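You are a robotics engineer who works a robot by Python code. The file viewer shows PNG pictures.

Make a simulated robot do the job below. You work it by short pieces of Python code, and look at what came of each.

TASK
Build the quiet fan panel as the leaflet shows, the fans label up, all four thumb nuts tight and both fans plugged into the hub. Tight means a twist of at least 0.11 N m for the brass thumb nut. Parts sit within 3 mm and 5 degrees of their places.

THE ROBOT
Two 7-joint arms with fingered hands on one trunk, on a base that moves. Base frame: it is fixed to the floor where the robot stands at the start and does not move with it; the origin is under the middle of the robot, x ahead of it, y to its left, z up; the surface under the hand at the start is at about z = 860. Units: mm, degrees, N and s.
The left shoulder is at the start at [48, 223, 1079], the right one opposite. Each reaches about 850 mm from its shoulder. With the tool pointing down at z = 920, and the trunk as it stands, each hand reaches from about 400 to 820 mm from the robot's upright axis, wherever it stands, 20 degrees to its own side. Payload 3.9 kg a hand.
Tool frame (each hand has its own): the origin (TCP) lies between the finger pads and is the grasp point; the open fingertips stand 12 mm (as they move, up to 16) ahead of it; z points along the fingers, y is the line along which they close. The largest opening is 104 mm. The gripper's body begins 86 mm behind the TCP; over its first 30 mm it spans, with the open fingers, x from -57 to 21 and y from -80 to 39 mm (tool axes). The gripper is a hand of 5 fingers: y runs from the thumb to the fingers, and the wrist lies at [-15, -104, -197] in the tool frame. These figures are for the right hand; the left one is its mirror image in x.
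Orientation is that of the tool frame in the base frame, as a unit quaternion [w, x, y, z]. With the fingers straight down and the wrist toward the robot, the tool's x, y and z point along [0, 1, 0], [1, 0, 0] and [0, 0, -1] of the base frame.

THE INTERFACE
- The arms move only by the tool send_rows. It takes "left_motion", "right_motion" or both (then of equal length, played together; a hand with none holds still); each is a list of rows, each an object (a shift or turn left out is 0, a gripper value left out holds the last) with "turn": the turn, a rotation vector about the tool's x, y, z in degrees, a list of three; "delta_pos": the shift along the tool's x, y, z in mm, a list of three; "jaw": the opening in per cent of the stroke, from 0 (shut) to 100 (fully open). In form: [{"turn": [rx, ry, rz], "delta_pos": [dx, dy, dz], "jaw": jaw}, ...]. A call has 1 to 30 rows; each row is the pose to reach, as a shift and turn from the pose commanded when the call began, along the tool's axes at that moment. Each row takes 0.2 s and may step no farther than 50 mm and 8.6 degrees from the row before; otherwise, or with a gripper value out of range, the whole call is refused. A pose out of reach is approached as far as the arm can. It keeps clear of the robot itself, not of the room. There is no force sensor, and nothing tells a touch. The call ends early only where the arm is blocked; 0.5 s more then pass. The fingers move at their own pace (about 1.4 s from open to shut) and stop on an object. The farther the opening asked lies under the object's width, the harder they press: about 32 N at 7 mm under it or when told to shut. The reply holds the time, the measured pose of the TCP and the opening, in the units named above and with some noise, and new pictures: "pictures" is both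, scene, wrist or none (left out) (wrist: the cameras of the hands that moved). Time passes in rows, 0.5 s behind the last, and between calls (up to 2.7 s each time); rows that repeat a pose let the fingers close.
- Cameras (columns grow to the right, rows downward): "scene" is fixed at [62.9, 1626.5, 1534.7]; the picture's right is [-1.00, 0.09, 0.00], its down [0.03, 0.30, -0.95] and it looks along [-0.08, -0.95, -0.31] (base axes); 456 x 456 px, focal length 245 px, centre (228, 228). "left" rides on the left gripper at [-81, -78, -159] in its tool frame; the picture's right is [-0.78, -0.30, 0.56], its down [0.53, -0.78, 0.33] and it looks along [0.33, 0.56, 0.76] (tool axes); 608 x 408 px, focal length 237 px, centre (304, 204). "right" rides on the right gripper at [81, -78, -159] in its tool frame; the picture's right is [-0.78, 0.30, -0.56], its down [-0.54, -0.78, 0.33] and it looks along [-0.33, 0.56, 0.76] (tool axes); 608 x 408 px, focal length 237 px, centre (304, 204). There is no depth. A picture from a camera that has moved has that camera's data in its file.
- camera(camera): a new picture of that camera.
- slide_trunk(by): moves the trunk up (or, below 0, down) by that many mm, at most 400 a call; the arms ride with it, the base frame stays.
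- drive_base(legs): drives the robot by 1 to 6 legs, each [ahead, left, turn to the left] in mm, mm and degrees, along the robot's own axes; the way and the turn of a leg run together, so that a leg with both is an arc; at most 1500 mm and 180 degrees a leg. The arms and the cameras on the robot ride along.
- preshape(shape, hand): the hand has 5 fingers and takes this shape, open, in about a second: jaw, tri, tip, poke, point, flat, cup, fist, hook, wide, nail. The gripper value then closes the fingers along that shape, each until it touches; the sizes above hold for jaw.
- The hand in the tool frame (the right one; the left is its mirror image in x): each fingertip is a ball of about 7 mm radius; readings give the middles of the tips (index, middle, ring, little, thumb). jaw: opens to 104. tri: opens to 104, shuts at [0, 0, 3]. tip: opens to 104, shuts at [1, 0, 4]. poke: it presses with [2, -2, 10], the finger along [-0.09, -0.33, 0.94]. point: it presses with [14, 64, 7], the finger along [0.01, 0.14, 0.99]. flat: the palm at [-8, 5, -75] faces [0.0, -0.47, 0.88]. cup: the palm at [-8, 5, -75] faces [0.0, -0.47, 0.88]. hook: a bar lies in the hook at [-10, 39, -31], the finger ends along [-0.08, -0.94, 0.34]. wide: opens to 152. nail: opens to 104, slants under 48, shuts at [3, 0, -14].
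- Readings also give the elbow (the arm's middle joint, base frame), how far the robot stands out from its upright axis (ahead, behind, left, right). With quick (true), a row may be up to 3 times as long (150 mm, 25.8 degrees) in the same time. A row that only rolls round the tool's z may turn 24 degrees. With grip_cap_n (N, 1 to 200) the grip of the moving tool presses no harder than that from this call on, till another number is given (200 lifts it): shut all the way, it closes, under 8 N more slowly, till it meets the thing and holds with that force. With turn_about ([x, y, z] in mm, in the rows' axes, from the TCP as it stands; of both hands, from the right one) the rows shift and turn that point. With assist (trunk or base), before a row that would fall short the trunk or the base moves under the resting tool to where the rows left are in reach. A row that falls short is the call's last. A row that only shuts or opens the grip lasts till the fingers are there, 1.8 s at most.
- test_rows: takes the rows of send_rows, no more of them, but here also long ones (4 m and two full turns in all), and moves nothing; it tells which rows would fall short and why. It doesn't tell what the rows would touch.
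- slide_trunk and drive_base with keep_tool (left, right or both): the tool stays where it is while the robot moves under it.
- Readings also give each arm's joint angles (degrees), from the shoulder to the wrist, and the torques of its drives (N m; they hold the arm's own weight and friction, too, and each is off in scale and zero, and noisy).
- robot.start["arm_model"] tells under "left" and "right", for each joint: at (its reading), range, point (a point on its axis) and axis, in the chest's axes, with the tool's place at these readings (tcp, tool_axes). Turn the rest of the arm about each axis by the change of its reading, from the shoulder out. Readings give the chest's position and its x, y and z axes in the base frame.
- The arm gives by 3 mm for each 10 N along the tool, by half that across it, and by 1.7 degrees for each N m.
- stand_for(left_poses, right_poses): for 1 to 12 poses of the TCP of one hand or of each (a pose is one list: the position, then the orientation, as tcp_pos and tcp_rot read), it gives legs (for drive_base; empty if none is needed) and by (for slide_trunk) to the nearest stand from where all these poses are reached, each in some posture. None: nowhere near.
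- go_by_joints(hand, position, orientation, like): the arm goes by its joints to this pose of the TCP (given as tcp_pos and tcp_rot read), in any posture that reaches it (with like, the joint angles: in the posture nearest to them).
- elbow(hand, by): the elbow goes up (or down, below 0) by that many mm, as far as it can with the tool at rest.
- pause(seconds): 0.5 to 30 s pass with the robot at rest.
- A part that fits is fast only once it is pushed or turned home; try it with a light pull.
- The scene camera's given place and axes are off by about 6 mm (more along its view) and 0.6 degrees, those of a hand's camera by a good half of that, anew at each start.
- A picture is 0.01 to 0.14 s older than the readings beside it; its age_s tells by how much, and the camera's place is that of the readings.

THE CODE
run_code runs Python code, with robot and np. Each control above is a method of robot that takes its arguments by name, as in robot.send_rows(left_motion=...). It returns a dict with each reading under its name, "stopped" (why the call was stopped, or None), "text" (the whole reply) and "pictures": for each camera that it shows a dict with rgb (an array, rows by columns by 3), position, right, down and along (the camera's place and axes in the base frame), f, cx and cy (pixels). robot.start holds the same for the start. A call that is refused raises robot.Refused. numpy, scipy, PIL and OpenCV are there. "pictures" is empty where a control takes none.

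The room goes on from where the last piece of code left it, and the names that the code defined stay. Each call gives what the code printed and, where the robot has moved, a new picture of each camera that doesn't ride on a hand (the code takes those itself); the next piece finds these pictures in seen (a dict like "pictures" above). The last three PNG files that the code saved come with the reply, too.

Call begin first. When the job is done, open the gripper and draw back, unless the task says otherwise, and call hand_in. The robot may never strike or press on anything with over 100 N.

Request:
begin()

```text
The code runs in /workdir/runs/start0.
time_s: 0.0
left_tcp_pos: [495.7, -97.3, 1158.8]
left_tcp_rot: [-0.002, 0.707, 0.707, 0.0]
left_finger_gap: 103.7
left_shape: jaw
left_fingertips: [[-5.7, 58.4, 3.2], [11.4, 59.5, 3.8], [28.6, 60.5, -0.2], [43.0, 56.5, -20.1], [-0.8, -59.0, 2.1]]
left_joint angles: [116.5, -5.5, -59.6, 71.9, 60.9, -112.6, 66.6]
left_joint torques: [14.37, 2.17, 4.02, 0.42, -0.56, 0.24, 0.16]
left_elbow: [351.8, 173.9, 1194.2]
right_tcp_pos: [348.2, -494.1, 1181.2]
right_tcp_rot: [-0.001, 0.707, 0.707, 0.001]
right_finger_gap: 103.7
right_shape: jaw
right_fingertips: [[6.3, 57.7, 3.4], [-10.6, 59.0, 2.8], [-27.7, 59.7, 0.0], [-43.2, 56.8, -18.5], [0.1, -59.4, 2.2]]
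right_joint angles: [33.0, 106.2, 18.7, 94.7, 106.4, -95.1, 9.6]
right_joint torques: [4.0, 12.63, 6.31, -1.35, -0.18, 0.87, 0.07]
right_elbow: [22.9, -535.0, 1175.9]
trunk travel left (down, up): [-200.0, 191.0]
robot x, y, heading: [0.1, -1.8, 0.0]
stands out: [571.0, 415.0, 280.0, 604.0]
chest position: [10.5, -2.5, 1082.2]
chest axes: [[0.9912, 0.0004, -0.1321], [0.0, 1.0, 0.0027], [0.1321, -0.0027, 0.9912]]
at 0 s; pictures: scene
```

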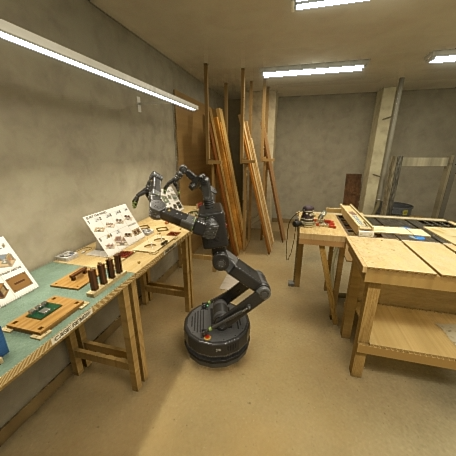

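```python
from PIL import Image
import json
print({k:v for k,v in robot.start.items() if k not in ('pictures','text')})
def save(p,name,s=2):
    im=Image.fromarray(p['rgb']); im=im.resize((im.width*s,im.height*s),Image.LANCZOS); im.save(name)
for c in ['left','right','scene']:
    r=robot.camera(camera=c)
    p=r['pictures'][c]
    print({k:v for k,v in p.items() if k!='rgb'})
    save(p,c+'.png')
```

```text
{'stopped': None, 'time_s': 0.0, 'left_tcp_pos': [495.7, -97.3, 1158.8], 'left_tcp_rot': [-0.002, 0.707, 0.707, 0.0], 'left_finger_gap': 103.7, 'left_shape': 'jaw', 'left_fingertips': [[-5.7, 58.4, 3.2], [11.4, 59.5, 3.8], [28.6, 60.5, -0.2], [43.0, 56.5, -20.1], [-0.8, -59.0, 2.1]], 'left_joint angles': [116.5, -5.5, -59.6, 71.9, 60.9, -112.6, 66.6], 'left_joint torques': [14.37, 2.17, 4.02, 0.42, -0.56, 0.24, 0.16], 'left_elbow': [351.8, 173.9, 1194.2], 'right_tcp_pos': [348.2, -494.1, 1181.2], 'right_tcp_rot': [-0.001, 0.707, 0.707, 0.001], 'right_finger_gap': 103.7, 'right_shape': 'jaw', 'right_fingertips': [[6.3, 57.7, 3.4], [-10.6, 59.0, 2.8], [-27.7, 59.7, 0.0], [-43.2, 56.8, -18.5], [0.1, -59.4, 2.2]], 'right_joint angles': [33.0, 106.2, 18.7, 94.7, 106.4, -95.1, 9.6], 'right_joint torques': [4.0, 12.63, 6.31, -1.35, -0.18, 0.87, 0.07], 'right_elbow': [22.9, -535.0, 1175.9], 'trunk travel left (down, up)': [-200.0, 191.0], 'robot x, y, heading': [0.1, -1.8, 0.0], 'stands out': [571.0, 415.0, 280.0, 604.0], 'chest position': [10.5, -2.5, 1082.2], 'chest axes': [[0.9912, 0.0004, -0.1321], [0.0, 1.0, 0.0027], [0.1321, -0.0027, 0.9912]], 'arm_model': {'left': {'at': [116.53, -5.5, -59.63, 71.88, 60.85, -112.62, 66.58], 'range': [[-66.0, 170.0], [-23.0, 147.0], [-147.0, 147.0], [2.0, 144.0], [-164.0, 164.0], [-115.0, 115.0], [-172.0, 172.0]], 'point': [[39.1, 156.4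, 0.1], [39.1, 225.9, -0.1], [126.6, 216.6, 43.7], [324.8, 177.7, 154.2], [342.7, 99.5, 211.9], [340.9, -74.2, 322.0], [379.5, -74.4, 282.8]], 'axis': [[-0.0004, -1.0, 0.0027], [-0.4473, 0.0025, 0.8944], [-0.8902, 0.095, -0.4455], [0.3424, -0.5055, -0.792], [0.0087, 0.8446, -0.5353], [-0.6538, -0.4003, -0.6422], [-0.7018, 0.0034, 0.7124]], 'slides': [False, False, False, False, False, False, False], 'tcp': [470.4, -90.1, 140.3], 'tool_axes': [[0.0003, 1.0, -0.0045], [0.9913, 0.0003, 0.1317], [0.1317, -0.0045, -0.9913]]}, 'right': {'at': [32.96, 106.24, 18.67, 94.68, 106.37, -95.08, 9.61], 'range': [[-66.0, 170.0], [-23.0, 147.0], [-147.0, 147.0], [2.0, 144.0], [-164.0, 164.0], [-115.0, 115.0], [-172.0, 172.0]], 'point': [[39.0, -150.6, 0.9], [39.0, -220.2, 1.1], [24.0, -314.4, 24.4], [1.5, -532.6, 94.2], [61.2, -535.2, 173.0], [192.2, -500.4, 327.5], [230.8, -500.6, 288.4]], 'axis': [[-0.0004, -1.0, 0.0027], [-0.8386, -0.0012, -0.5448], [-0.1527, -0.9594, 0.237], [-0.7639, 0.2667, 0.5876], [0.6374, 0.1693, 0.7517], [0.1183, -0.9855, 0.1216], [0.702, -0.0036, -0.7121]], 'slides': [False, False, False, False, False, False, False], 'tcp': [321.8, -486.3, 145.8], 'tool_axes': [[0.0006, 1.0, -0.0044], [0.9912, 0.0, 0.1321], [0.1321, -0.0044, -0.9912]]}}}
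{'position': array([ 416.9, -178.3, 1318.2]), 'right': array([-0.2983, -0.7757, -0.5562]), 'down': array([-0.7766,  0.536 , -0.3311]), 'along': array([ 0.5549,  0.3332, -0.7623]), 'f': 237.4, 'cx': 304.0, 'cy': 204.0, 'age_s': 0.08}
{'position': array([ 269.9, -410.5, 1341.1]), 'right': array([ 0.2977, -0.7772,  0.5544]), 'down': array([-0.7764, -0.535 , -0.3331]), 'along': array([ 0.5556, -0.3313, -0.7627]), 'f': 237.4, 'cx': 304.0, 'cy': 204.0, 'age_s': 0.069}
{'position': array([  62.9, 1626.5, 1534.7]), 'right': array([-0.9961,  0.0885,  0.    ]), 'down': array([ 0.027 ,  0.3043, -0.9522]), 'along': array([-0.0842, -0.9485, -0.3055]), 'f': 244.9, 'cx': 228.0, 'cy': 228.0, 'age_s': 0.089}
at 0 s; pictures: left.png, right.png, scene.png
```

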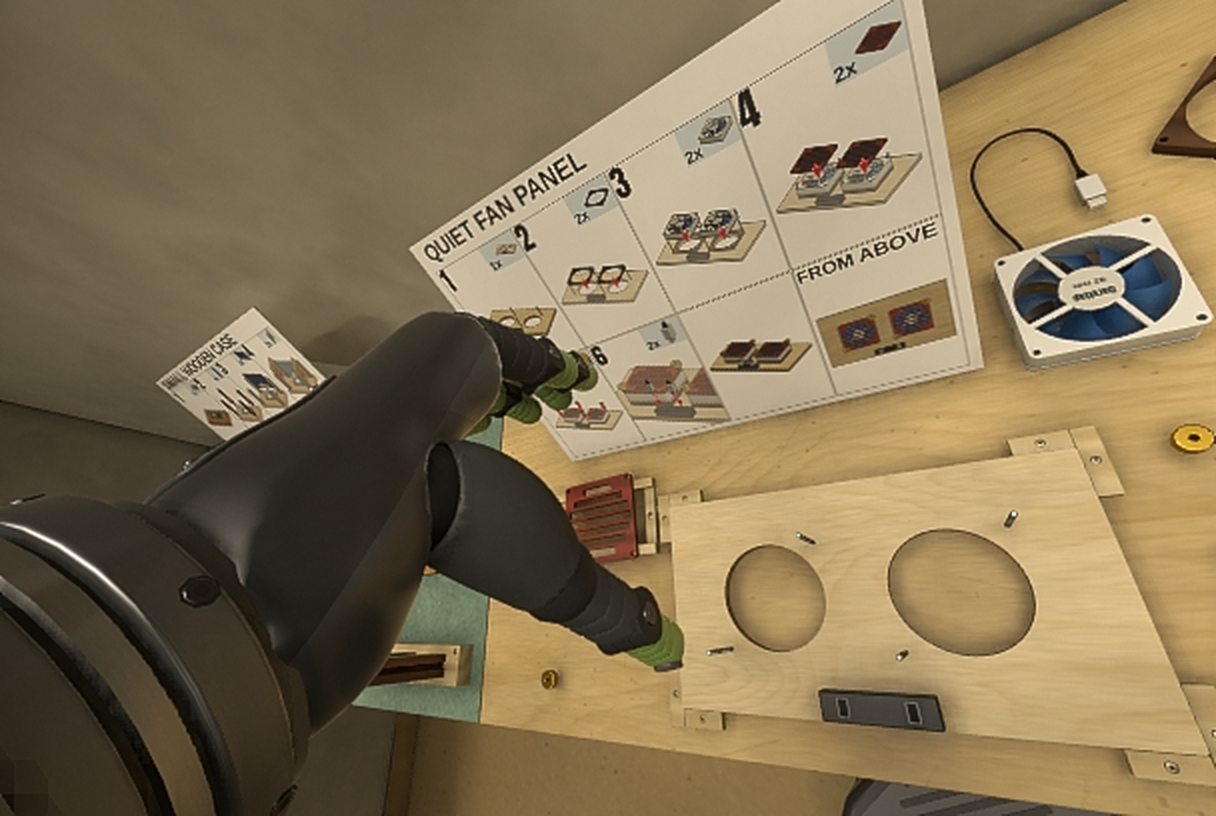

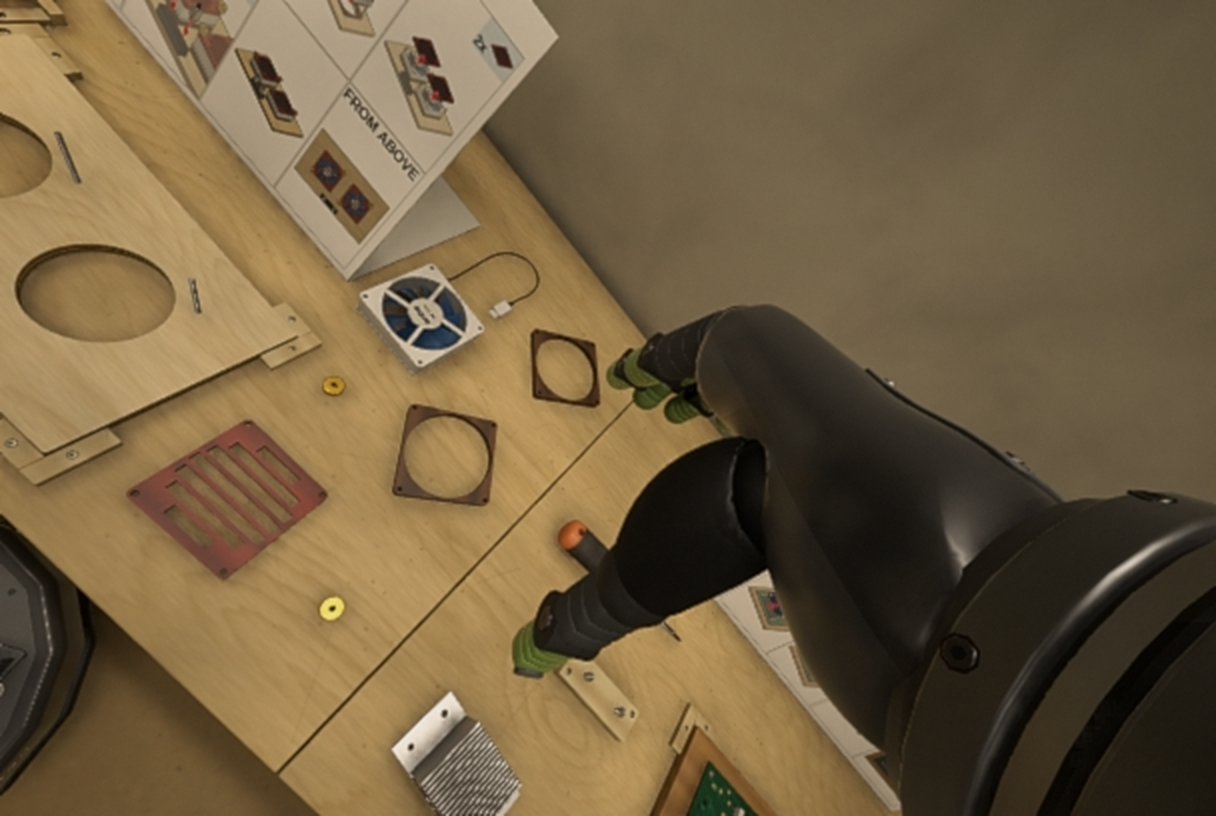

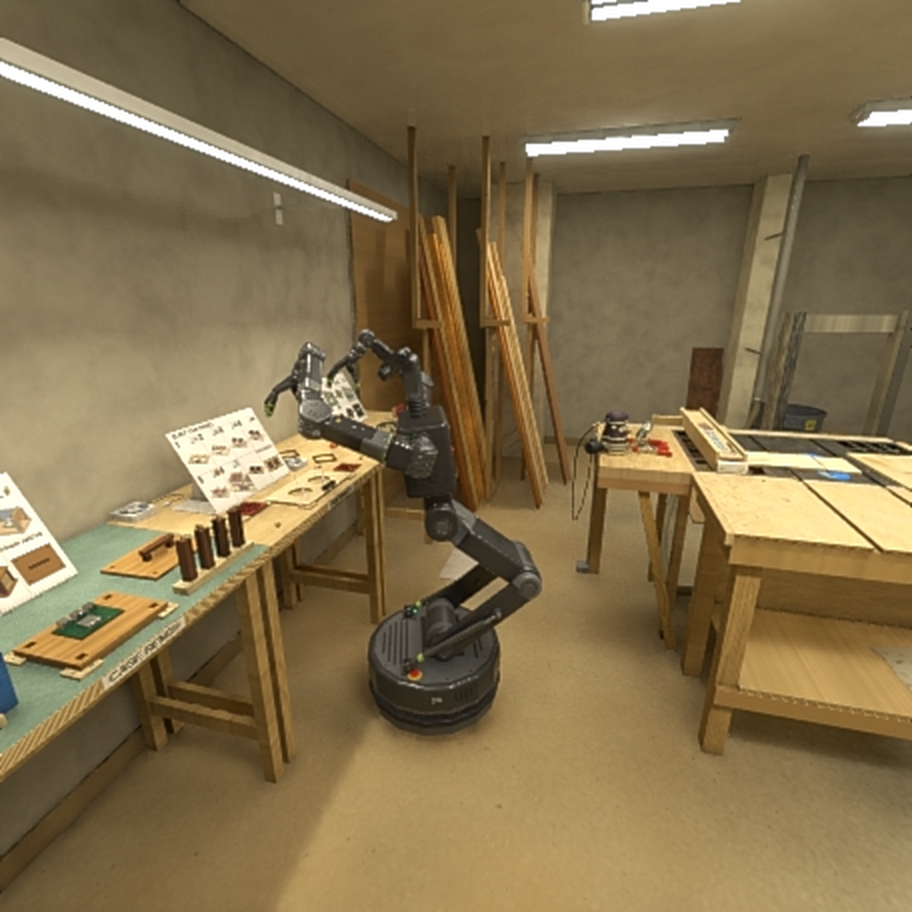

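```python
lib = r'''
import numpy as np, cv2, pickle, time
from PIL import Image, ImageDraw
from scipy.spatial.transform import Rotation as Rot, Slerp
np.set_printoptions(precision=2,suppress=True,linewidth=160)
def q2R(q): return Rot.from_quat([q[1],q[2],q[3],q[0]]).as_matrix()
def R2q(R):
    q=Rot.from_matrix(R).as_quat(); return [float(q[3]),float(q[0]),float(q[1]),float(q[2])]
def Rz(a): return Rot.from_euler('z',a,degrees=True).as_matrix()
def Ry(a): return Rot.from_euler('y',a,degrees=True).as_matrix()
def Rx(a): return Rot.from_euler('x',a,degrees=True).as_matrix()
R0=np.array([[0,1,0],[1,0,0],[0,0,-1.]]).T
def down(yaw=0): return Rz(yaw)@R0
def save(p,name,s=2,box=None):
    a=p['rgb'] if isinstance(p,dict) else p
    im=Image.fromarray(a)
    if box: im=im.crop(box)
    im=im.resize((int(im.width*s),int(im.height*s)),Image.LANCZOS); im.save(name)
def ray(p,u,v):
    d=np.array(p['along'])+np.array(p['right'])*(u-p['cx'])/p['f']+np.array(p['down'])*(v-p['cy'])/p['f']
    return d/np.linalg.norm(d)
def onz(p,u,v,z):
    d=ray(p,u,v); o=np.array(p['position']); return o+d*(z-o[2])/d[2]
def proj(p,X):
    X=np.asarray(X,float)-np.array(p['position'])
    z=X@np.array(p['along'])
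    return np.stack([p['cx']+p['f']*(X@np.array(p['right']))/z,p['cy']+p['f']*(X@np.array(p['down']))/z],-1)
def tri(obs):
    A=np.zeros((3,3));b=np.zeros(3)
    for p,u,v in obs:
        d=ray(p,u,v);M=np.eye(3)-np.outer(d,d);A+=M;b+=M@np.array(p['position'])
    X=np.linalg.solve(A,b)
    return X,[np.round(proj(p,X)-[u,v],1).tolist() for p,u,v in obs]
def warp(p,O,U,V,W,H):
    j,i=np.meshgrid(np.arange(W)+.5,np.arange(H)+.5)
    X=np.asarray(O)+j[...,None]*np.asarray(U)+i[...,None]*np.asarray(V)
    uv=proj(p,X).astype(np.float32)-0.5
    z=(X-np.array(p['position']))@np.array(p['along'])
    uv[z<=0]=-100
    return cv2.remap(p['rgb'],uv[...,0],uv[...,1],cv2.INTER_CUBIC)
def ortho(p,xr,yr,z,s=2,grid=50,name=None,marks=()):
    # picture up = +x, picture left = +y
    W=int((yr[1]-yr[0])*s);H=int((xr[1]-xr[0])*s)
    a=warp(p,[xr[1],yr[1],z],[0,-1/s,0],[-1/s,0,0],W,H)
    im=Image.fromarray(a);d=ImageDraw.Draw(im,'RGBA')
    if grid:
        for x in np.arange(np.ceil(xr[0]/grid)*grid,xr[1],grid):
            r=(xr[1]-x)*s;d.line([(0,r),(W,r)],fill=(0,255,255,70));d.text((2,r-11),'%d'%x,fill=(0,255,255,255))
        for y in np.arange(np.ceil(yr[0]/grid)*grid,yr[1],grid):
            c=(yr[1]-y)*s;d.line([(c,0),(c,H)],fill=(0,255,255,70));d.text((c+2,2),'%d'%y,fill=(0,255,255,255))
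    for m in marks:
        c=(yr[1]-m[1])*s;r=(xr[1]-m[0])*s
        d.line([(c-5,r),(c+5,r)],fill=(255,0,255,255));d.line([(c,r-5),(c,r+5)],fill=(255,0,255,255))
    if name: im.save(name)
    return im
'''
open('lib.py','w').write(lib); exec(lib)
PICS=[]
def cam(c):
    global last
    r=robot.camera(camera=c); p=r['pictures'][c]; p=dict(p); p['cam']=c
    if c!='scene':
        p['tcp']=np.array(r[c+'_tcp_pos']) if c+'_tcp_pos' in r else None
        p['rot']=r.get(c+'_tcp_rot')
    PICS.append(p); p['id']=len(PICS)-1
    return p
pl=cam('left');pr=cam('right')
print(pl['tcp'],pl['rot'])
ortho(pl,(250,950),(-700,500),860,1.2,name='a.png')
ortho(pr,(250,950),(-900,300),860,1.2,name='b.png')
r=robot.camera(camera='left'); print(r.keys()); print(r['text'])
```

```text
None None
dict_keys(['stopped', 'text', 'taken', 'pictures'])
taken
at 0 s; pictures: a.png, b.png
```

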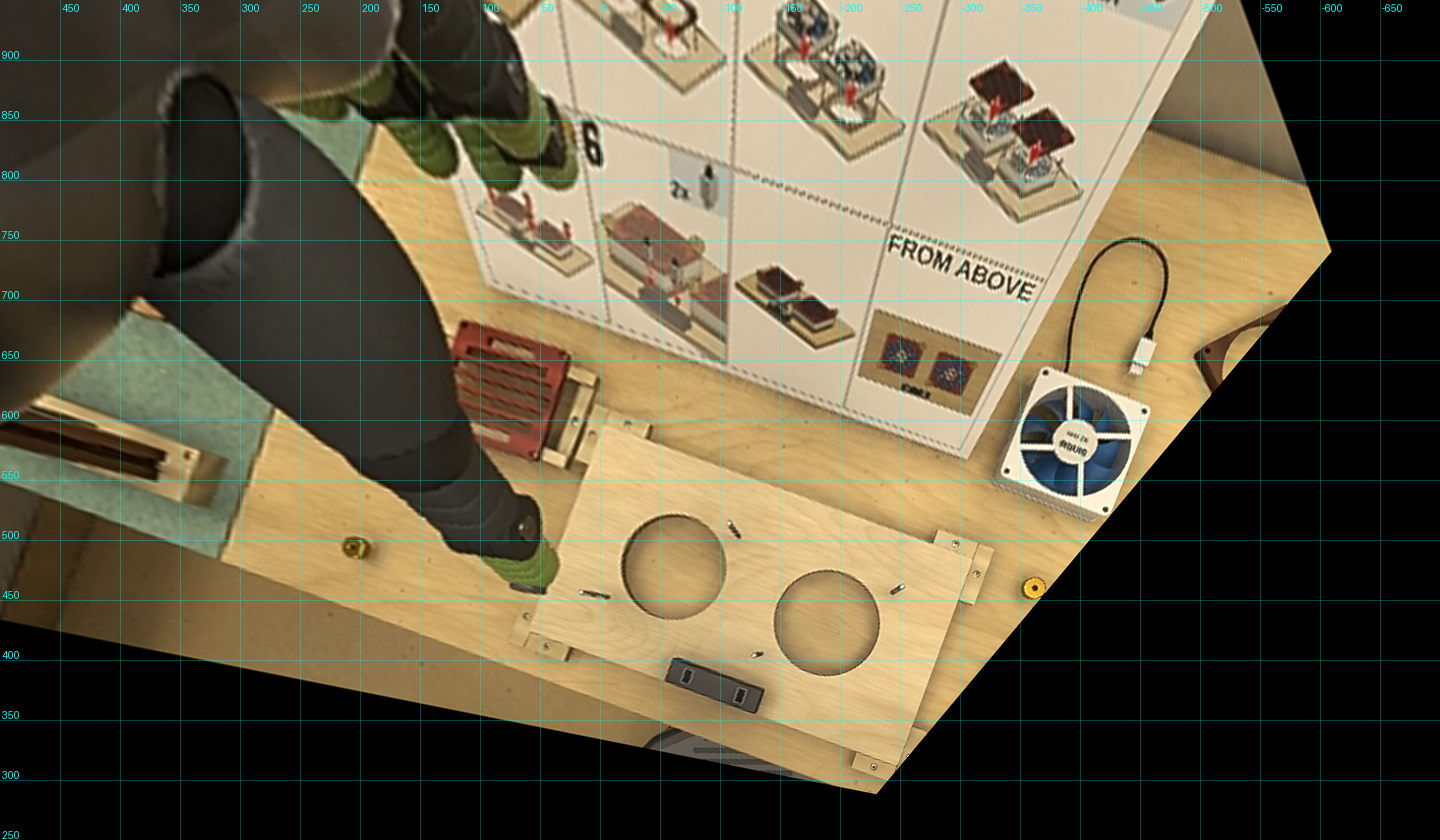

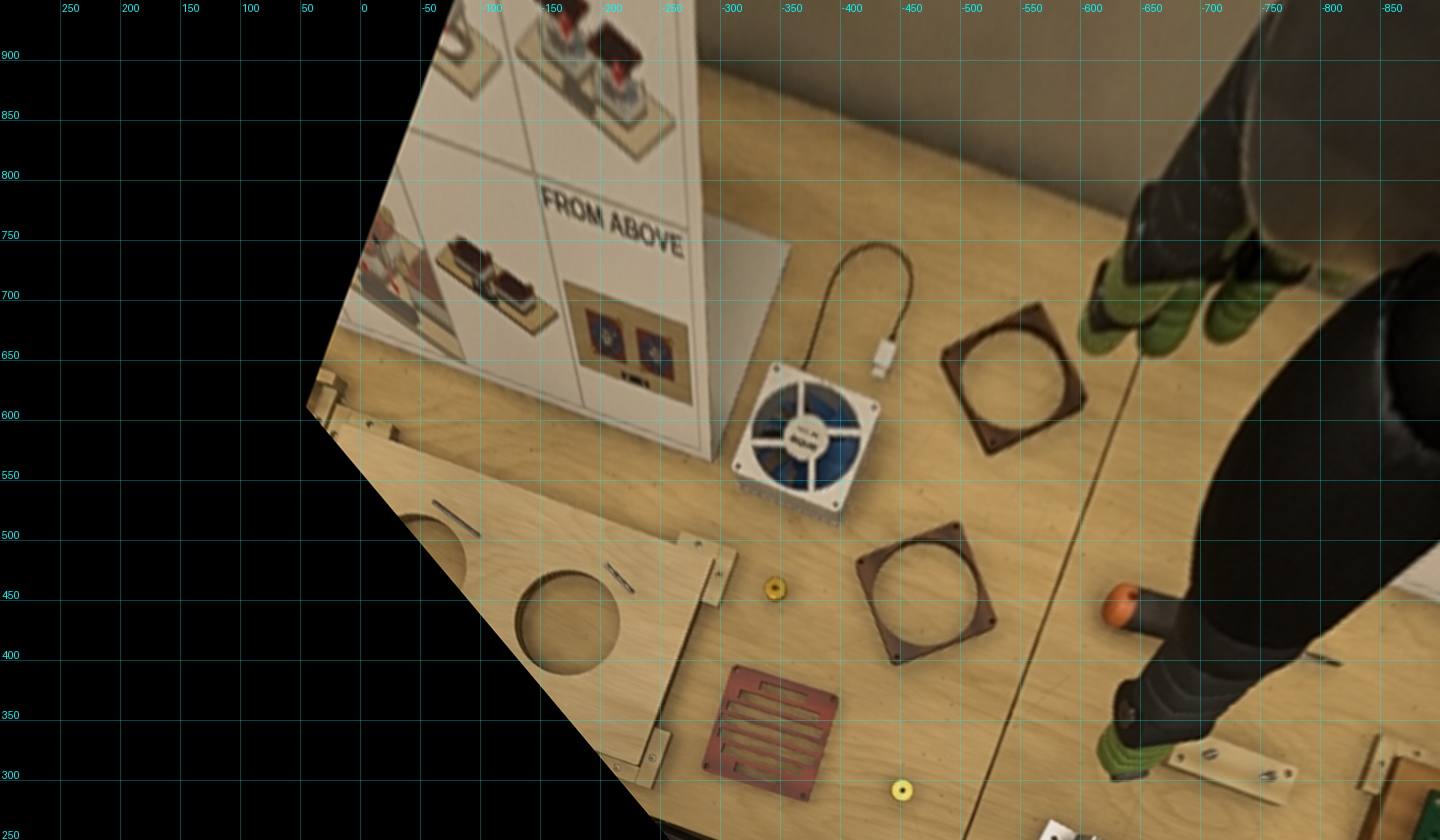

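```python
lib2 = r'''
STATE={}
CMD={}
def upd(r):
    for k,v in r.items():
        if k not in('pictures','text'): STATE[k]=v
    return r
def meas(h): return np.array(STATE[h+'_tcp_pos'],float), q2R(STATE[h+'_tcp_rot'])
def sync(h=None):
    for hh in ([h] if h else ['left','right']): CMD[hh]=meas(hh)
def rows_for(h,poses,jaws=None):
    p0,Rc=CMD[h]; rows=[]
    for i,(p,R) in enumerate(poses):
        row={'delta_pos':(Rc.T@(np.asarray(p,float)-p0)).tolist(),'turn':np.degrees(Rot.from_matrix(Rc.T@R).as_rotvec()).tolist()}
        if jaws is not None and jaws[i] is not None: row['jaw']=float(jaws[i])
        rows.append(row)
    return rows
def interp(a,b,step=35,astep=7,n=None):
    (p0,Ra),(p1,Rb)=a,b; p0=np.asarray(p0,float);p1=np.asarray(p1,float)
    rv=Rot.from_matrix(Ra.T@Rb).as_rotvec()
    if n is None: n=int(max(1,np.ceil(np.linalg.norm(p1-p0)/step),np.ceil(np.degrees(np.linalg.norm(rv))/astep)))
    return [(p0+(p1-p0)*t,Ra@Rot.from_rotvec(rv*t).as_matrix()) for t in np.arange(1,n+1)/n]
def err(h):
    p,R=meas(h);pc,Rc=CMD[h]
    return p-pc,np.degrees(Rot.from_matrix(R@Rc.T).as_rotvec())
def play(h,poses,jaws=None,quiet=False,**kw):
    r=None
    for i in range(0,len(poses),30):
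        ps=poses[i:i+30]; js=None if jaws is None else jaws[i:i+30]
        r=upd(robot.send_rows(**{h+'_motion':rows_for(h,ps,js)},**kw))
        CMD[h]=(np.asarray(ps[-1][0],float),ps[-1][1])
        e,a=err(h)
        if r['stopped'] or np.linalg.norm(e)>12 or np.linalg.norm(a)>6:
            print('!!',h,r['stopped'],'err',e,a); print(r['text'][:300]); sync(h); r['bad']=True; return r
    if not quiet: st(h)
    r['bad']=False
    return r
def st(h):
    e,a=err(h); print(h,'t',STATE['time_s'],'pos',np.array(STATE[h+'_tcp_pos']),'err',e,a,'gap',STATE[h+'_finger_gap'],'q',np.round(STATE[h+'_joint angles']).astype(int).tolist())
def move(h,p=None,R=None,jaw=None,step=35,astep=7,n=None,**kw):
    p=CMD[h][0] if p is None else np.asarray(p,float); R=CMD[h][1] if R is None else R
    ps=interp(CMD[h],(p,R),step,astep,n)
    return play(h,ps,None if jaw is None else [jaw]*len(ps),**kw)
def rel(h,d,**kw): return move(h,CMD[h][0]+np.asarray(d,float),**kw)
def test(h,*poses):
    r=robot.test_rows(**{h+'_motion':rows_for(h,poses)}); return r['text']
CAMT={'left':(np.array([-81,-78,-159.]),np.array([[-0.78,-0.30,0.56],[0.53,-0.78,0.33],[0.33,0.56,0.76]]).T),
      'right':(np.array([81,-78,-159.]),np.array([[-0.78,0.30,-0.56],[-0.54,-0.78,0.33],[-0.33,0.56,0.76]]).T)}
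def cam(c):
    r=robot.camera(camera=c); p=dict(r['pictures'][c]); p['cam']=c
    if c!='scene':
        p['tcp'],p['R']=meas(c); p['tips']=np.array(STATE[c+'_fingertips']); p['base']=STATE['robot x, y, heading']
    PICS.append(p); p['id']=len(PICS)-1
    return p
'''
open('lib2.py','w').write(lib2); exec(lib2)
upd(robot.start); sync()
R=down(0)
print(test('left',([480,60,1160],down(-20))))
print(test('left',([480,60,1160],down(-50))))
print(test('left',([480,250,1160],down(-20))))
```

```text
every row is in reach
left fingertips at the last pose, as now bent (base frame): [[530.0, 37.0, 1158.0], [537.0, 52.0, 1157.0], [544.0, 68.0, 1161.0], [546.0, 83.0, 1179.0], [423.0, 82.0, 1158.0]]
every row is in reach
left fingertips at the last pose, as now bent (base frame): [[511.0, 14.0, 1158.0], [524.0, 24.0, 1157.0], [538.0, 34.0, 1161.0], [548.0, 46.0, 1180.0], [440.0, 107.0, 1158.0]]
every row is in reach
left fingertips at the last pose, as now bent (base frame): [[530.0, 227.0, 1157.0], [537.0, 242.0, 1156.0], [544.0, 258.0, 1160.0], [546.0, 273.0, 1179.0], [422.0, 272.0, 1158.0]]
at 0 s; pictures: scene
```

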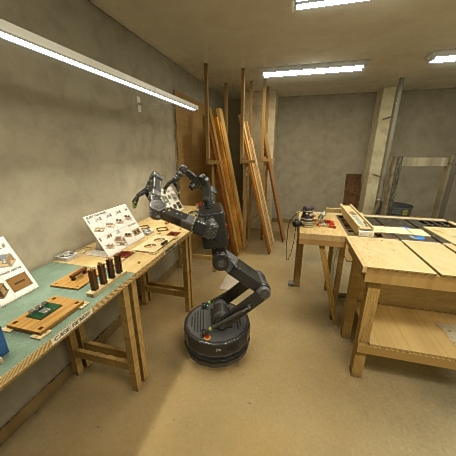

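```python
r=upd(robot.drive_base(legs=[[0,0,-20]])); print(r['text']); sync()
move('left',Rz(-20)@np.array([480,200,1160]),down(-20))
p=cam('left'); save(p,'a.png')
```

```text
time_s: 1.6
left_tcp_pos: [431.9, -260.1, 1159.6]
left_tcp_rot: [-0.001, 0.819, 0.573, 0.0]
left_finger_gap: 103.7
left_shape: jaw
left_fingertips: [[-5.7, 58.4, 3.2], [11.4, 59.5, 3.8], [28.6, 60.5, -0.2], [43.0, 56.5, -20.1], [-0.8, -59.0, 2.1]]
left_joint angles: [116.5, -5.5, -59.7, 71.8, 60.9, -112.6, 66.5]
left_joint torques: [14.52, 1.97, 4.13, -0.27, -0.71, 0.38, 0.09]
left_elbow: [389.7, 44.4, 1192.9]
right_tcp_pos: [157.6, -582.9, 1180.6]
right_tcp_rot: [-0.001, 0.82, 0.573, 0.001]
right_finger_gap: 103.7
right_shape: jaw
right_fingertips: [[6.3, 57.7, 3.4], [-10.6, 59.0, 2.8], [-27.7, 59.7, 0.0], [-43.2, 56.8, -18.5], [0.1, -59.4, 2.2]]
right_joint angles: [33.0, 106.2, 18.7, 94.7, 106.4, -95.1, 9.7]
right_joint torques: [3.63, 13.16, 5.81, -1.95, -0.21, 0.7, 0.15]
right_elbow: [-164.2, -510.4, 1172.8]
trunk travel left (down, up): [-200.0, 191.0]
robot x, y, heading: [-2.0, 4.0, -20.0]
stands out: [571.0, 415.0, 280.0, 604.0]
chest position: [8.0, -6.1, 1083.6]
chest axes: [[0.9306, -0.3413, -0.1324], [0.3446, 0.9387, 0.0024], [0.1235, -0.0479, 0.9912]]
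left t 4.6 pos [ 519.7   23.  1157.9] err [ 0.24 -0.77 -2.1 ] [ 0.09  0.07 -0.04] gap 103.8 q [124, 46, -71, 102, 85, -103, 54]
at 5 s; pictures: scene, a.png
```

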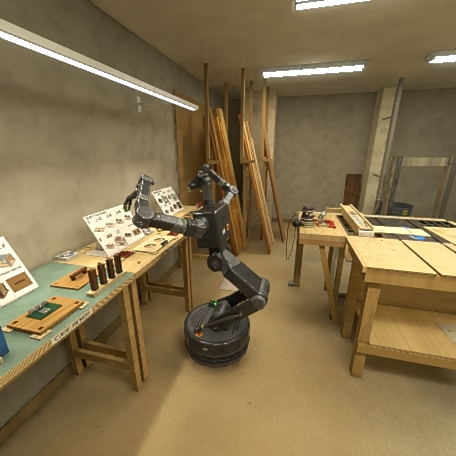

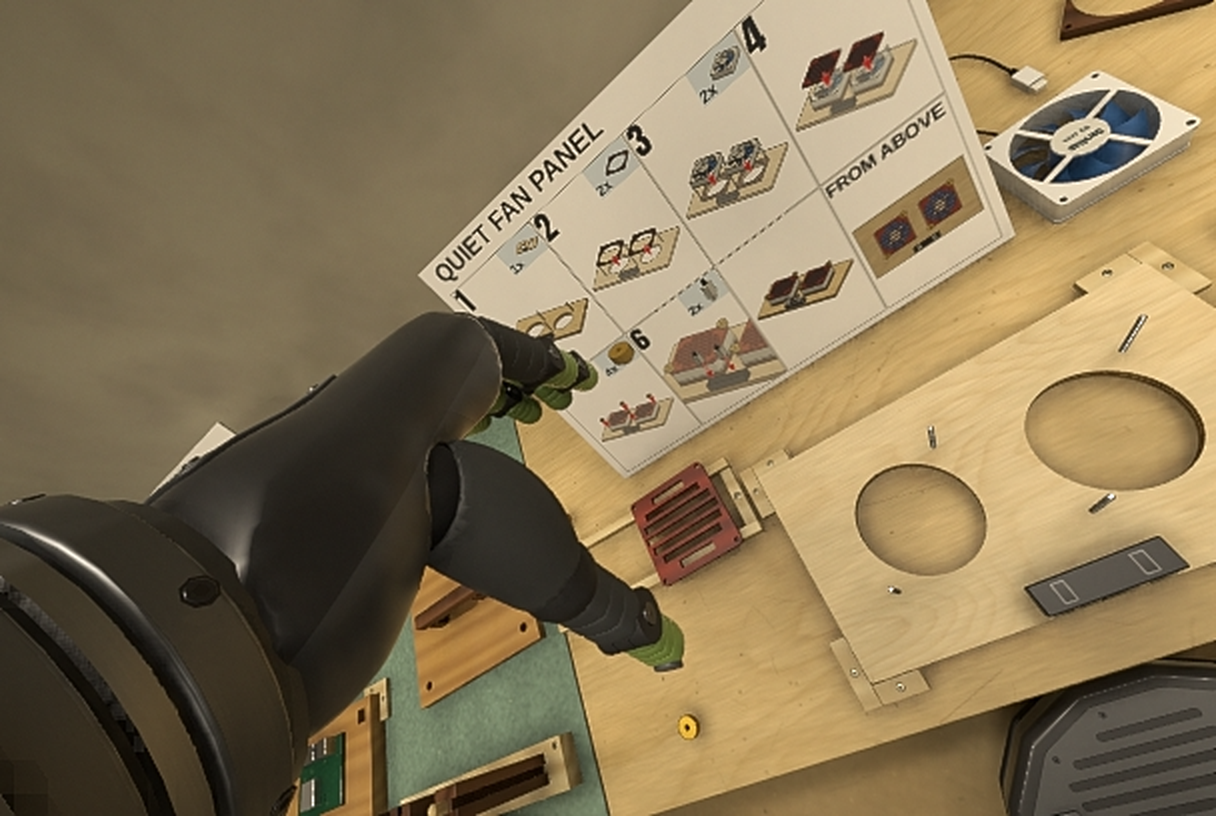

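```python
lib3 = r'''
BW=Rz(20)  # world -> bench
def meas(h): return BW@np.array(STATE[h+'_tcp_pos'],float), BW@q2R(STATE[h+'_tcp_rot'])
def st(h):
    e,a=err(h); print(h,'t',STATE['time_s'],'pos',meas(h)[0],'err',e,a,'gap',STATE[h+'_finger_gap'],'q',np.round(STATE[h+'_joint angles']).astype(int).tolist())
def tob(p):
    for k in('position','right','down','along'): p[k]=BW@np.array(p[k])
    return p
def cam(c):
    r=robot.camera(camera=c); p=tob(dict(r['pictures'][c])); p['cam']=c
    if c!='scene':
        p['tcp'],p['R']=meas(c); p['tips']=np.array(STATE[c+'_fingertips']); p['base']=STATE['robot x, y, heading']
    PICS.append(p); p['id']=len(PICS)-1
    return p
'''
open('lib3.py','w').write(lib3); exec(lib3)
for q in PICS: 
    tob(q)
    if q.get('tcp') is not None and 'R' in q: q['tcp']=BW@q['tcp']; q['R']=BW@q['R']
for h in CMD: CMD[h]=(BW@CMD[h][0],BW@CMD[h][1])
st('left')
move('left',[520,420,1180],down(20))
p=cam('left'); save(p,'a.png'); print(p['id'])
ortho(p,(300,950),(-100,700),870,1.6,name='b.png')
```

```text
left t 4.6 pos [ 480.49  199.36 1157.9 ] err [ 0.49 -0.64 -2.1 ] [ 0.07  0.09 -0.04] gap 103.8 q [124, 46, -71, 102, 85, -103, 54]
left t 6.4 pos [ 522.43  422.14 1179.7 ] err [ 2.43  2.14 -0.3 ] [-0.15 -0.06 -0.32] gap 103.8 q [126, 58, -74, 80, 73, -103, 35]
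3
at 6 s; pictures: scene, a.png, b.png
```

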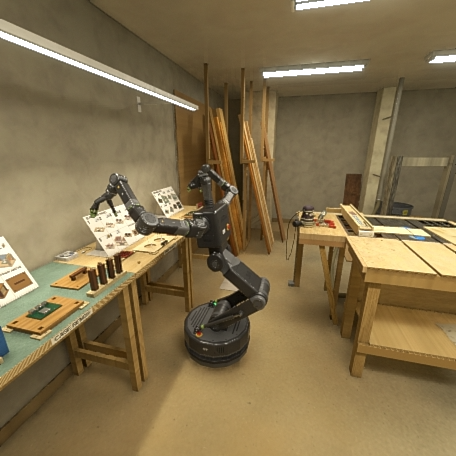

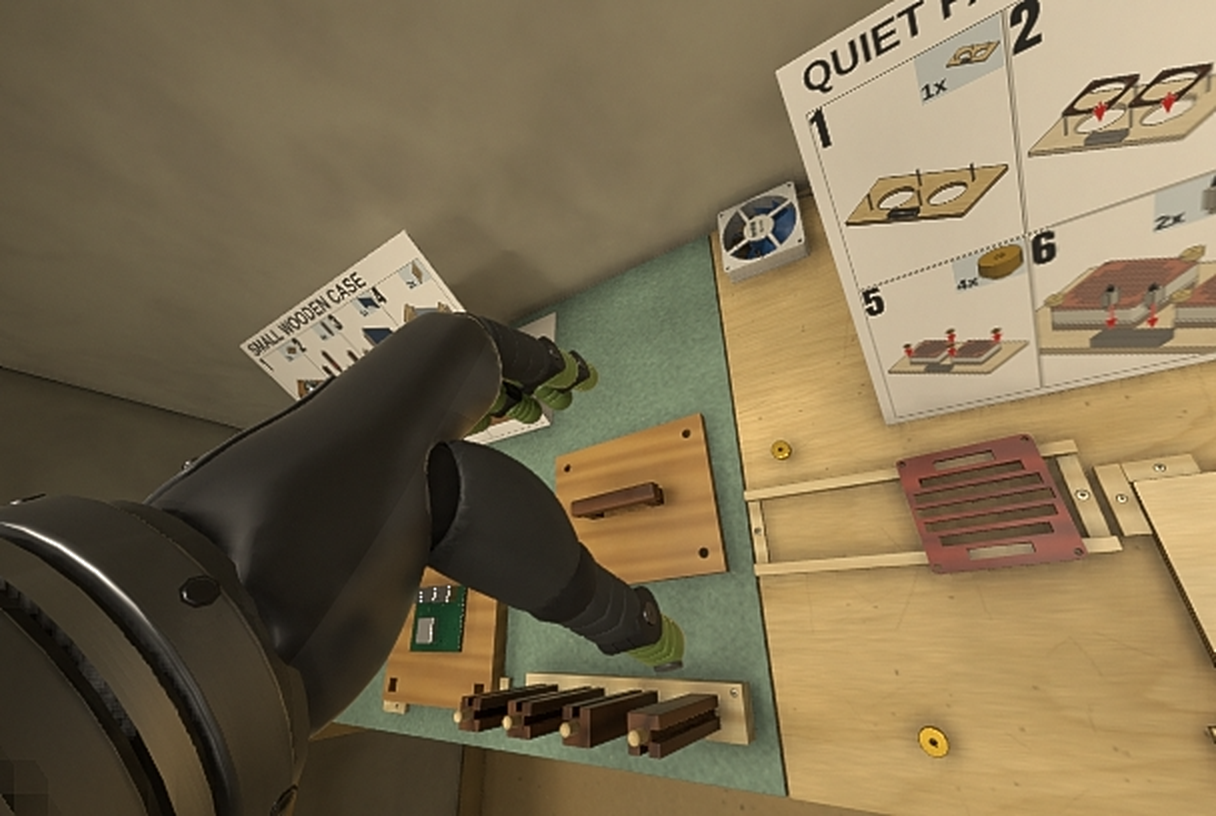

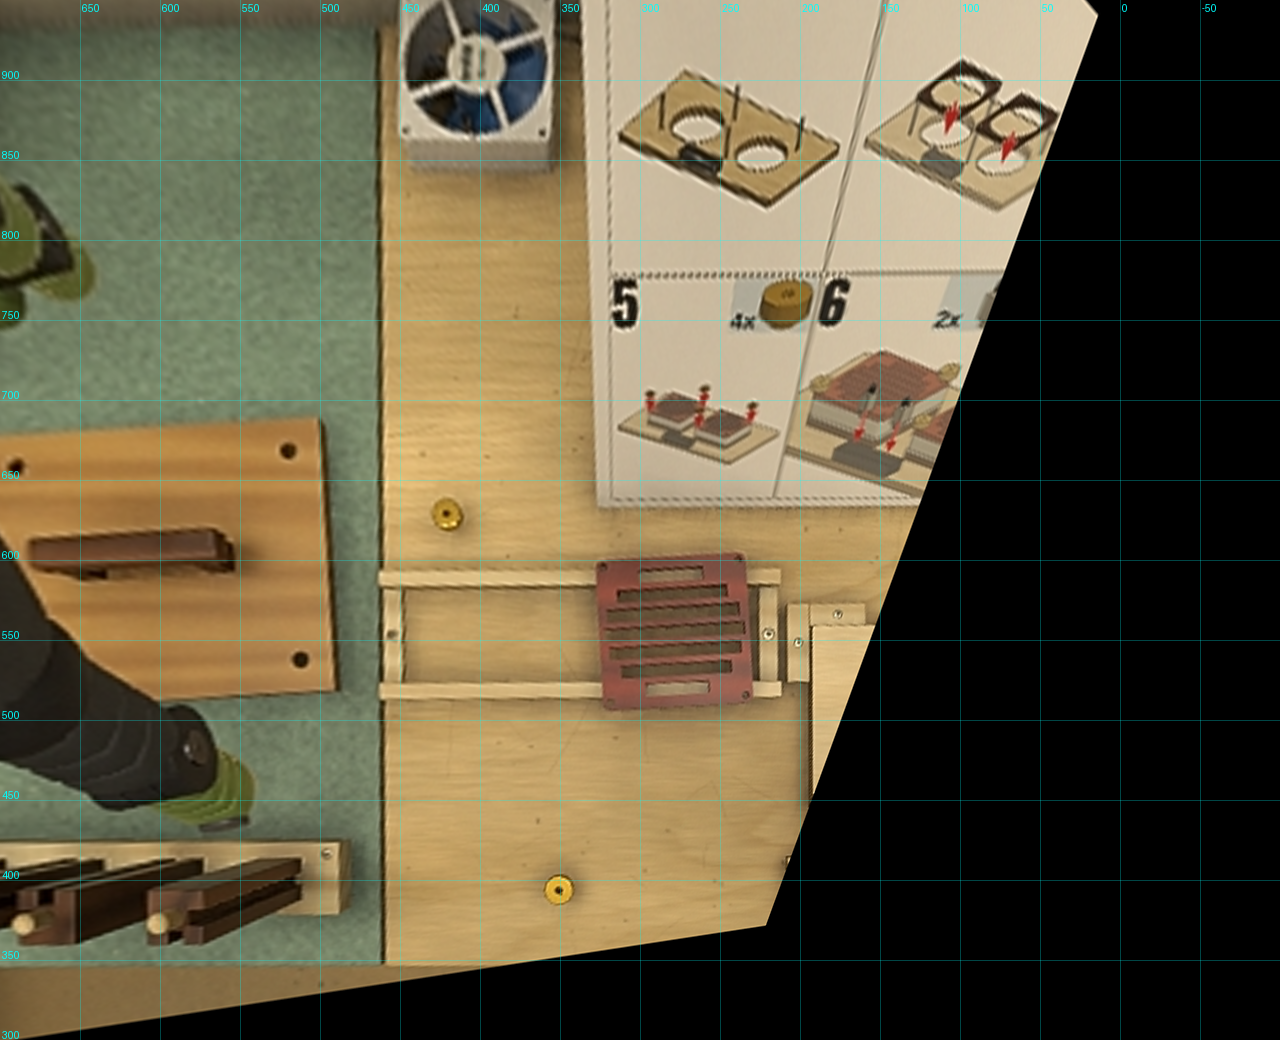

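```python
P=PICS
def T(*o): 
    X,res=tri([(P[i],u/2,v/2) for i,u,v in o]); print(X,res); return X
TL=T((2,419,273),(3,776,71),(0,410,247))
BL=T((2,627,477),(3,887,423),(0,574,461))
BR=T((2,1015,236),(0,985,368),(1,349,279))
nut=T((0,549,679),(2,688,727),(3,934,741))
T((0,1040,443),(2,1107,272),(1,292,318))
T((0,1096,460),(2,1168,266),(1,295,349))
T((0,1040,443),(2,1107,272))
T((2,740,496),(3,1082,495))
T((0,703,719),(2,901,687))
```

```text
[ 786.12  327.98 1125.77] [[-0.5, 0.7], [0.6, -0.4], [0.3, -0.4]]
[635.96 325.23 865.33] [[-0.5, 0.3], [0.4, 0.1], [0.3, -0.2]]
[627.59 -89.51 878.65] [[1.0, 0.0], [-0.9, 1.3], [1.4, -0.4]]
[395.39 349.98 872.61] [[-0.1, 0.5], [-0.0, -0.2], [-0.1, -0.5]]
[ 560.2  -103.38  882.3 ] [[-0.2, 1.9], [1.3, 0.8], [2.6, -1.1]]
[ 543.94 -128.45  879.49] [[0.2, 1.7], [0.9, 0.7], [2.2, -1.0]]
[ 563.65 -105.07  878.75] [[0.0, 0.1], [-0.1, -0.0]]
[554.9  218.35 861.86] [[-0.0, -0.1], [-0.0, 0.1]]
[373.16 175.81 873.28] [[0.1, 0.4], [-0.4, -0.4]]
at 6 s; pictures: none, as the robot has not moved
```

```python
U=np.array([-0.005,-1,0.]); V=(BL-TL); Hh=np.linalg.norm(V); V=V/Hh; print(Hh)
def leaf(p,name,s=3.2,box=(0,0,425,302)):
    a=warp(p,TL+U*box[0]+V*box[1],U/s,V/s,int((box[2]-box[0])*s),int((box[3]-box[1])*s)); Image.fromarray(a).save(name)
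move('left',[560,330,1060],down(20))
p1=cam('left')
move('left',[560,200,1020],down(15))
p2=cam('left')
move('left',[560,80,1000],down(10))
p3=cam('left')
leaf(p1,'a.png');leaf(p2,'b.png');leaf(p3,'c.png')
```

```text
300.635711725088
left t 8.1 pos [ 562.05  331.1  1059.  ] err [ 2.05  1.1  -1.  ] [-0.1   0.05  0.16] gap 103.8 q [113, 56, -80, 95, 70, -93, 55]
left t 9.5 pos [ 559.81  200.14 1019.9 ] err [-0.19  0.14 -0.1 ] [-0.   -0.   -0.27] gap 103.8 q [111, 44, -82, 101, 67, -93, 70]
left t 10.8 pos [559.35  80.35 998.7 ] err [-0.65  0.35 -1.3 ] [0.37 0.18 0.02] gap 103.8 q [110, 27, -83, 98, 66, -94, 77]
at 11 s; pictures: scene, a.png, b.png, c.png
```

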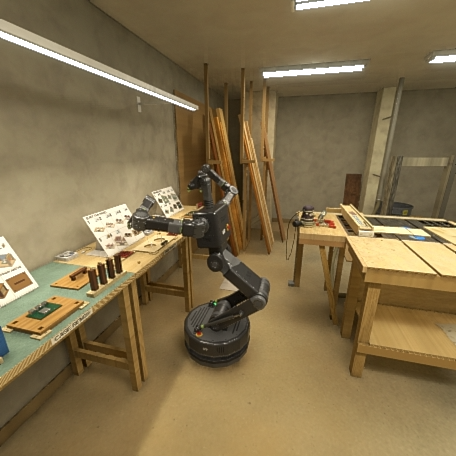

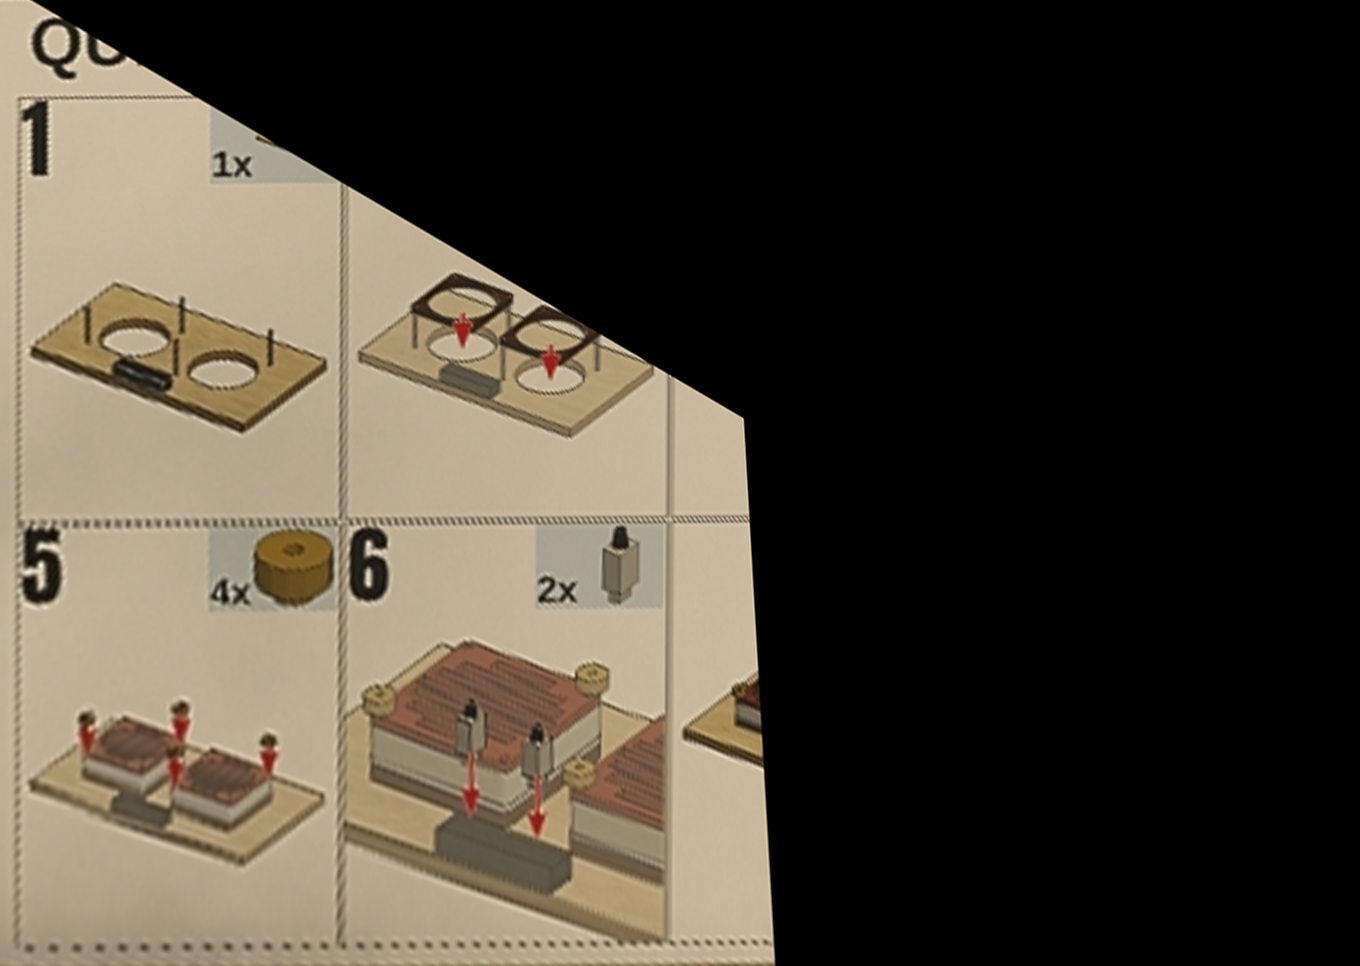

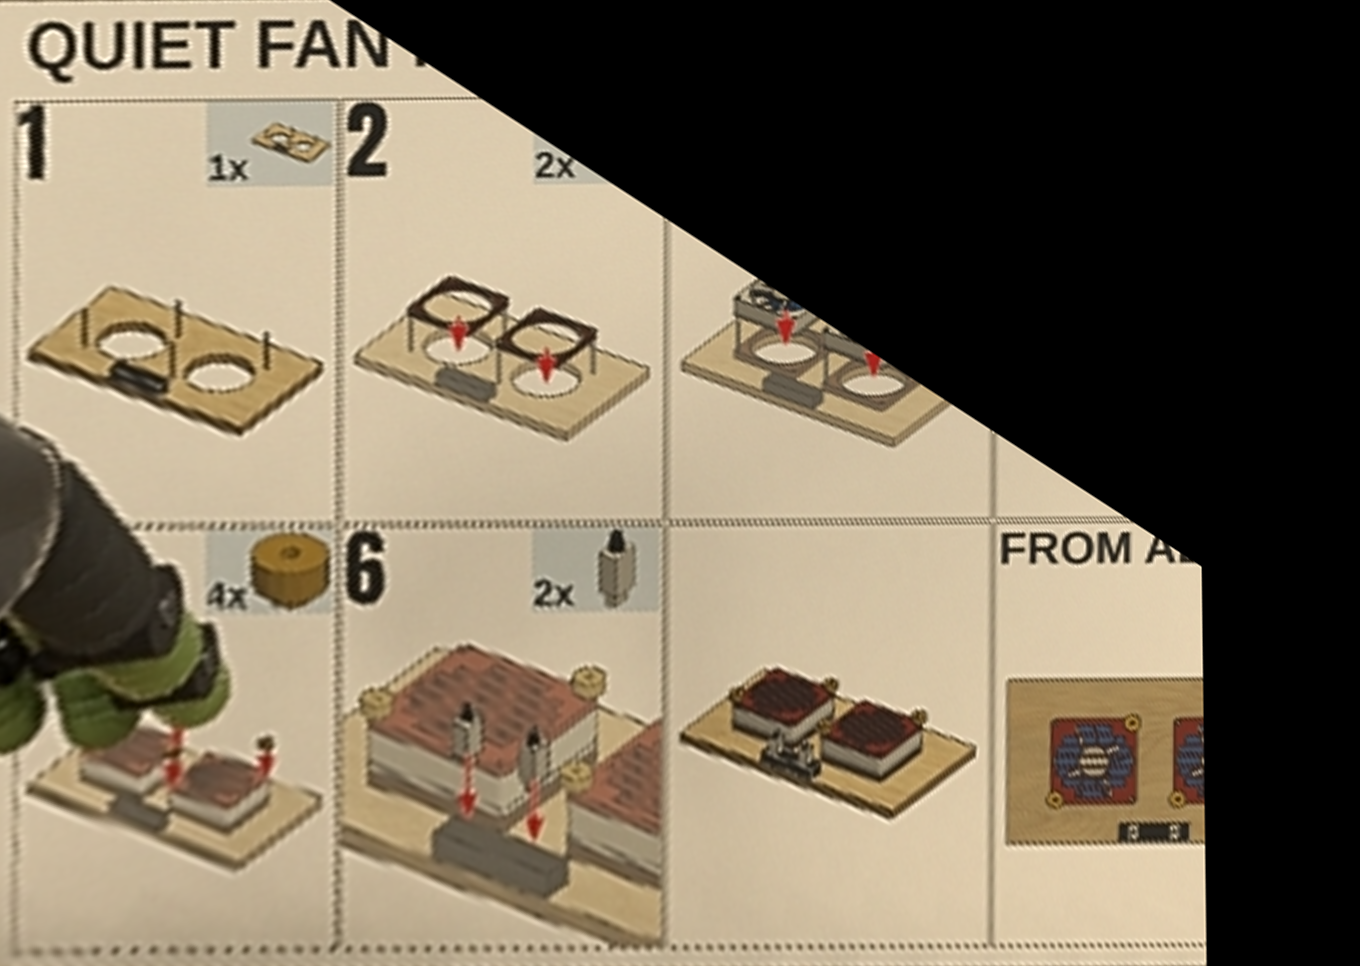

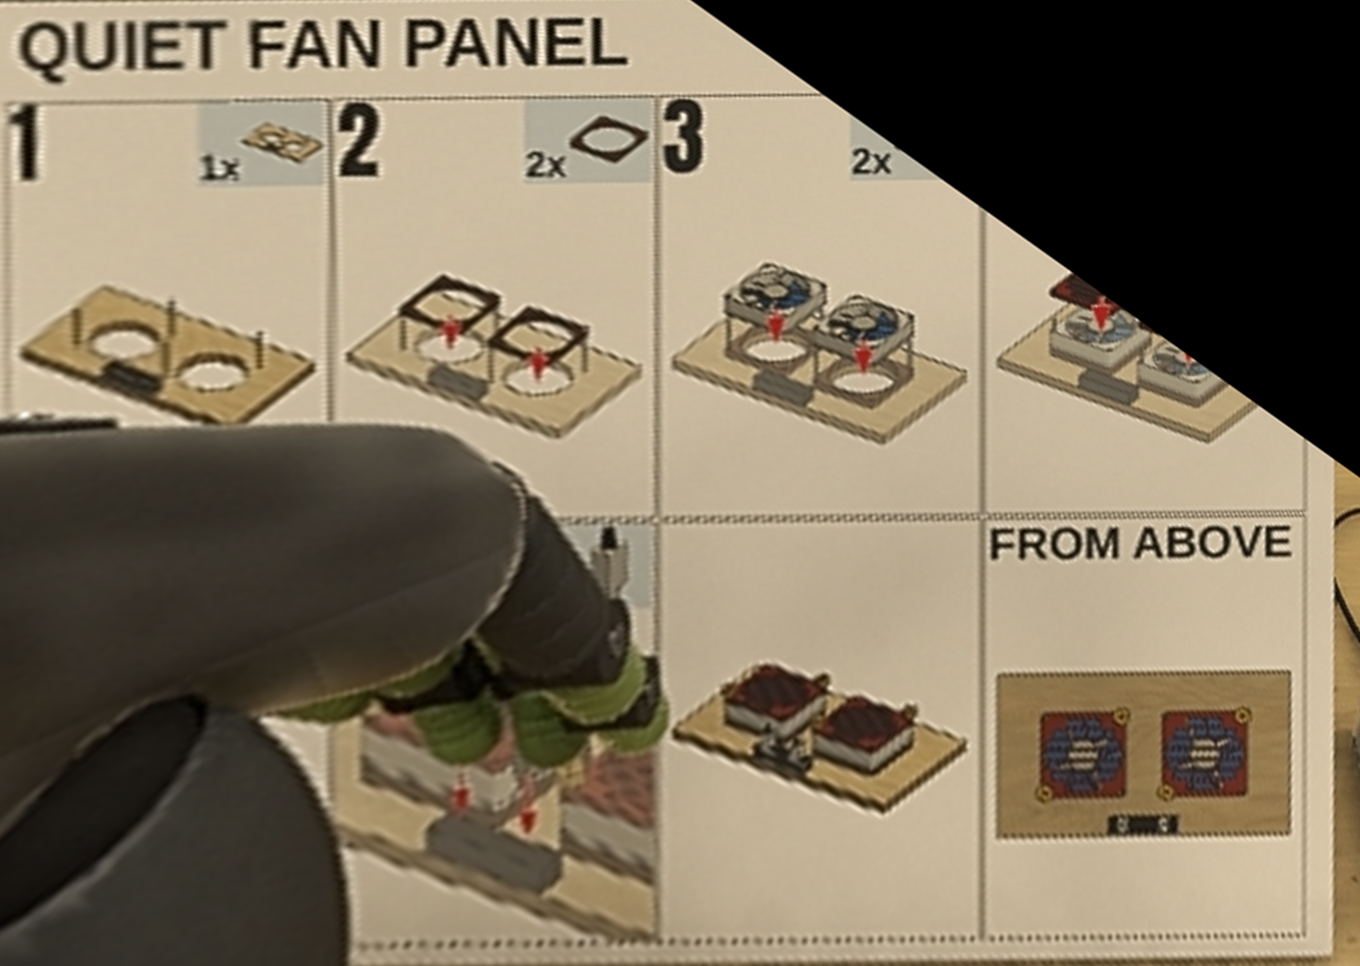

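```python
move('left',[600,70,975],down(25),jaw=20)
p4=cam('left')
move('left',[650,110,1090],down(15))
p5=cam('left')
leaf(p4,'a.png',s=6,box=(205,160,425,300));leaf(p5,'b.png',s=6,box=(205,20,425,165)); save(p4,'c.png')
```

```text
left t 12.1 pos [600.58  70.88 974.  ] err [ 0.58  0.88 -1.  ] [-0.02  0.26 -0.06] gap 33.3 q [108, 19, -87, 84, 62, -96, 87]
left t 13.6 pos [ 650.24  113.65 1090.4 ] err [0.24 3.65 0.4 ] [ 0.15  0.05 -0.11] gap 21.2 q [115, 19, -80, 66, 66, -92, 58]
at 14 s; pictures: scene, a.png, b.png, c.png
```

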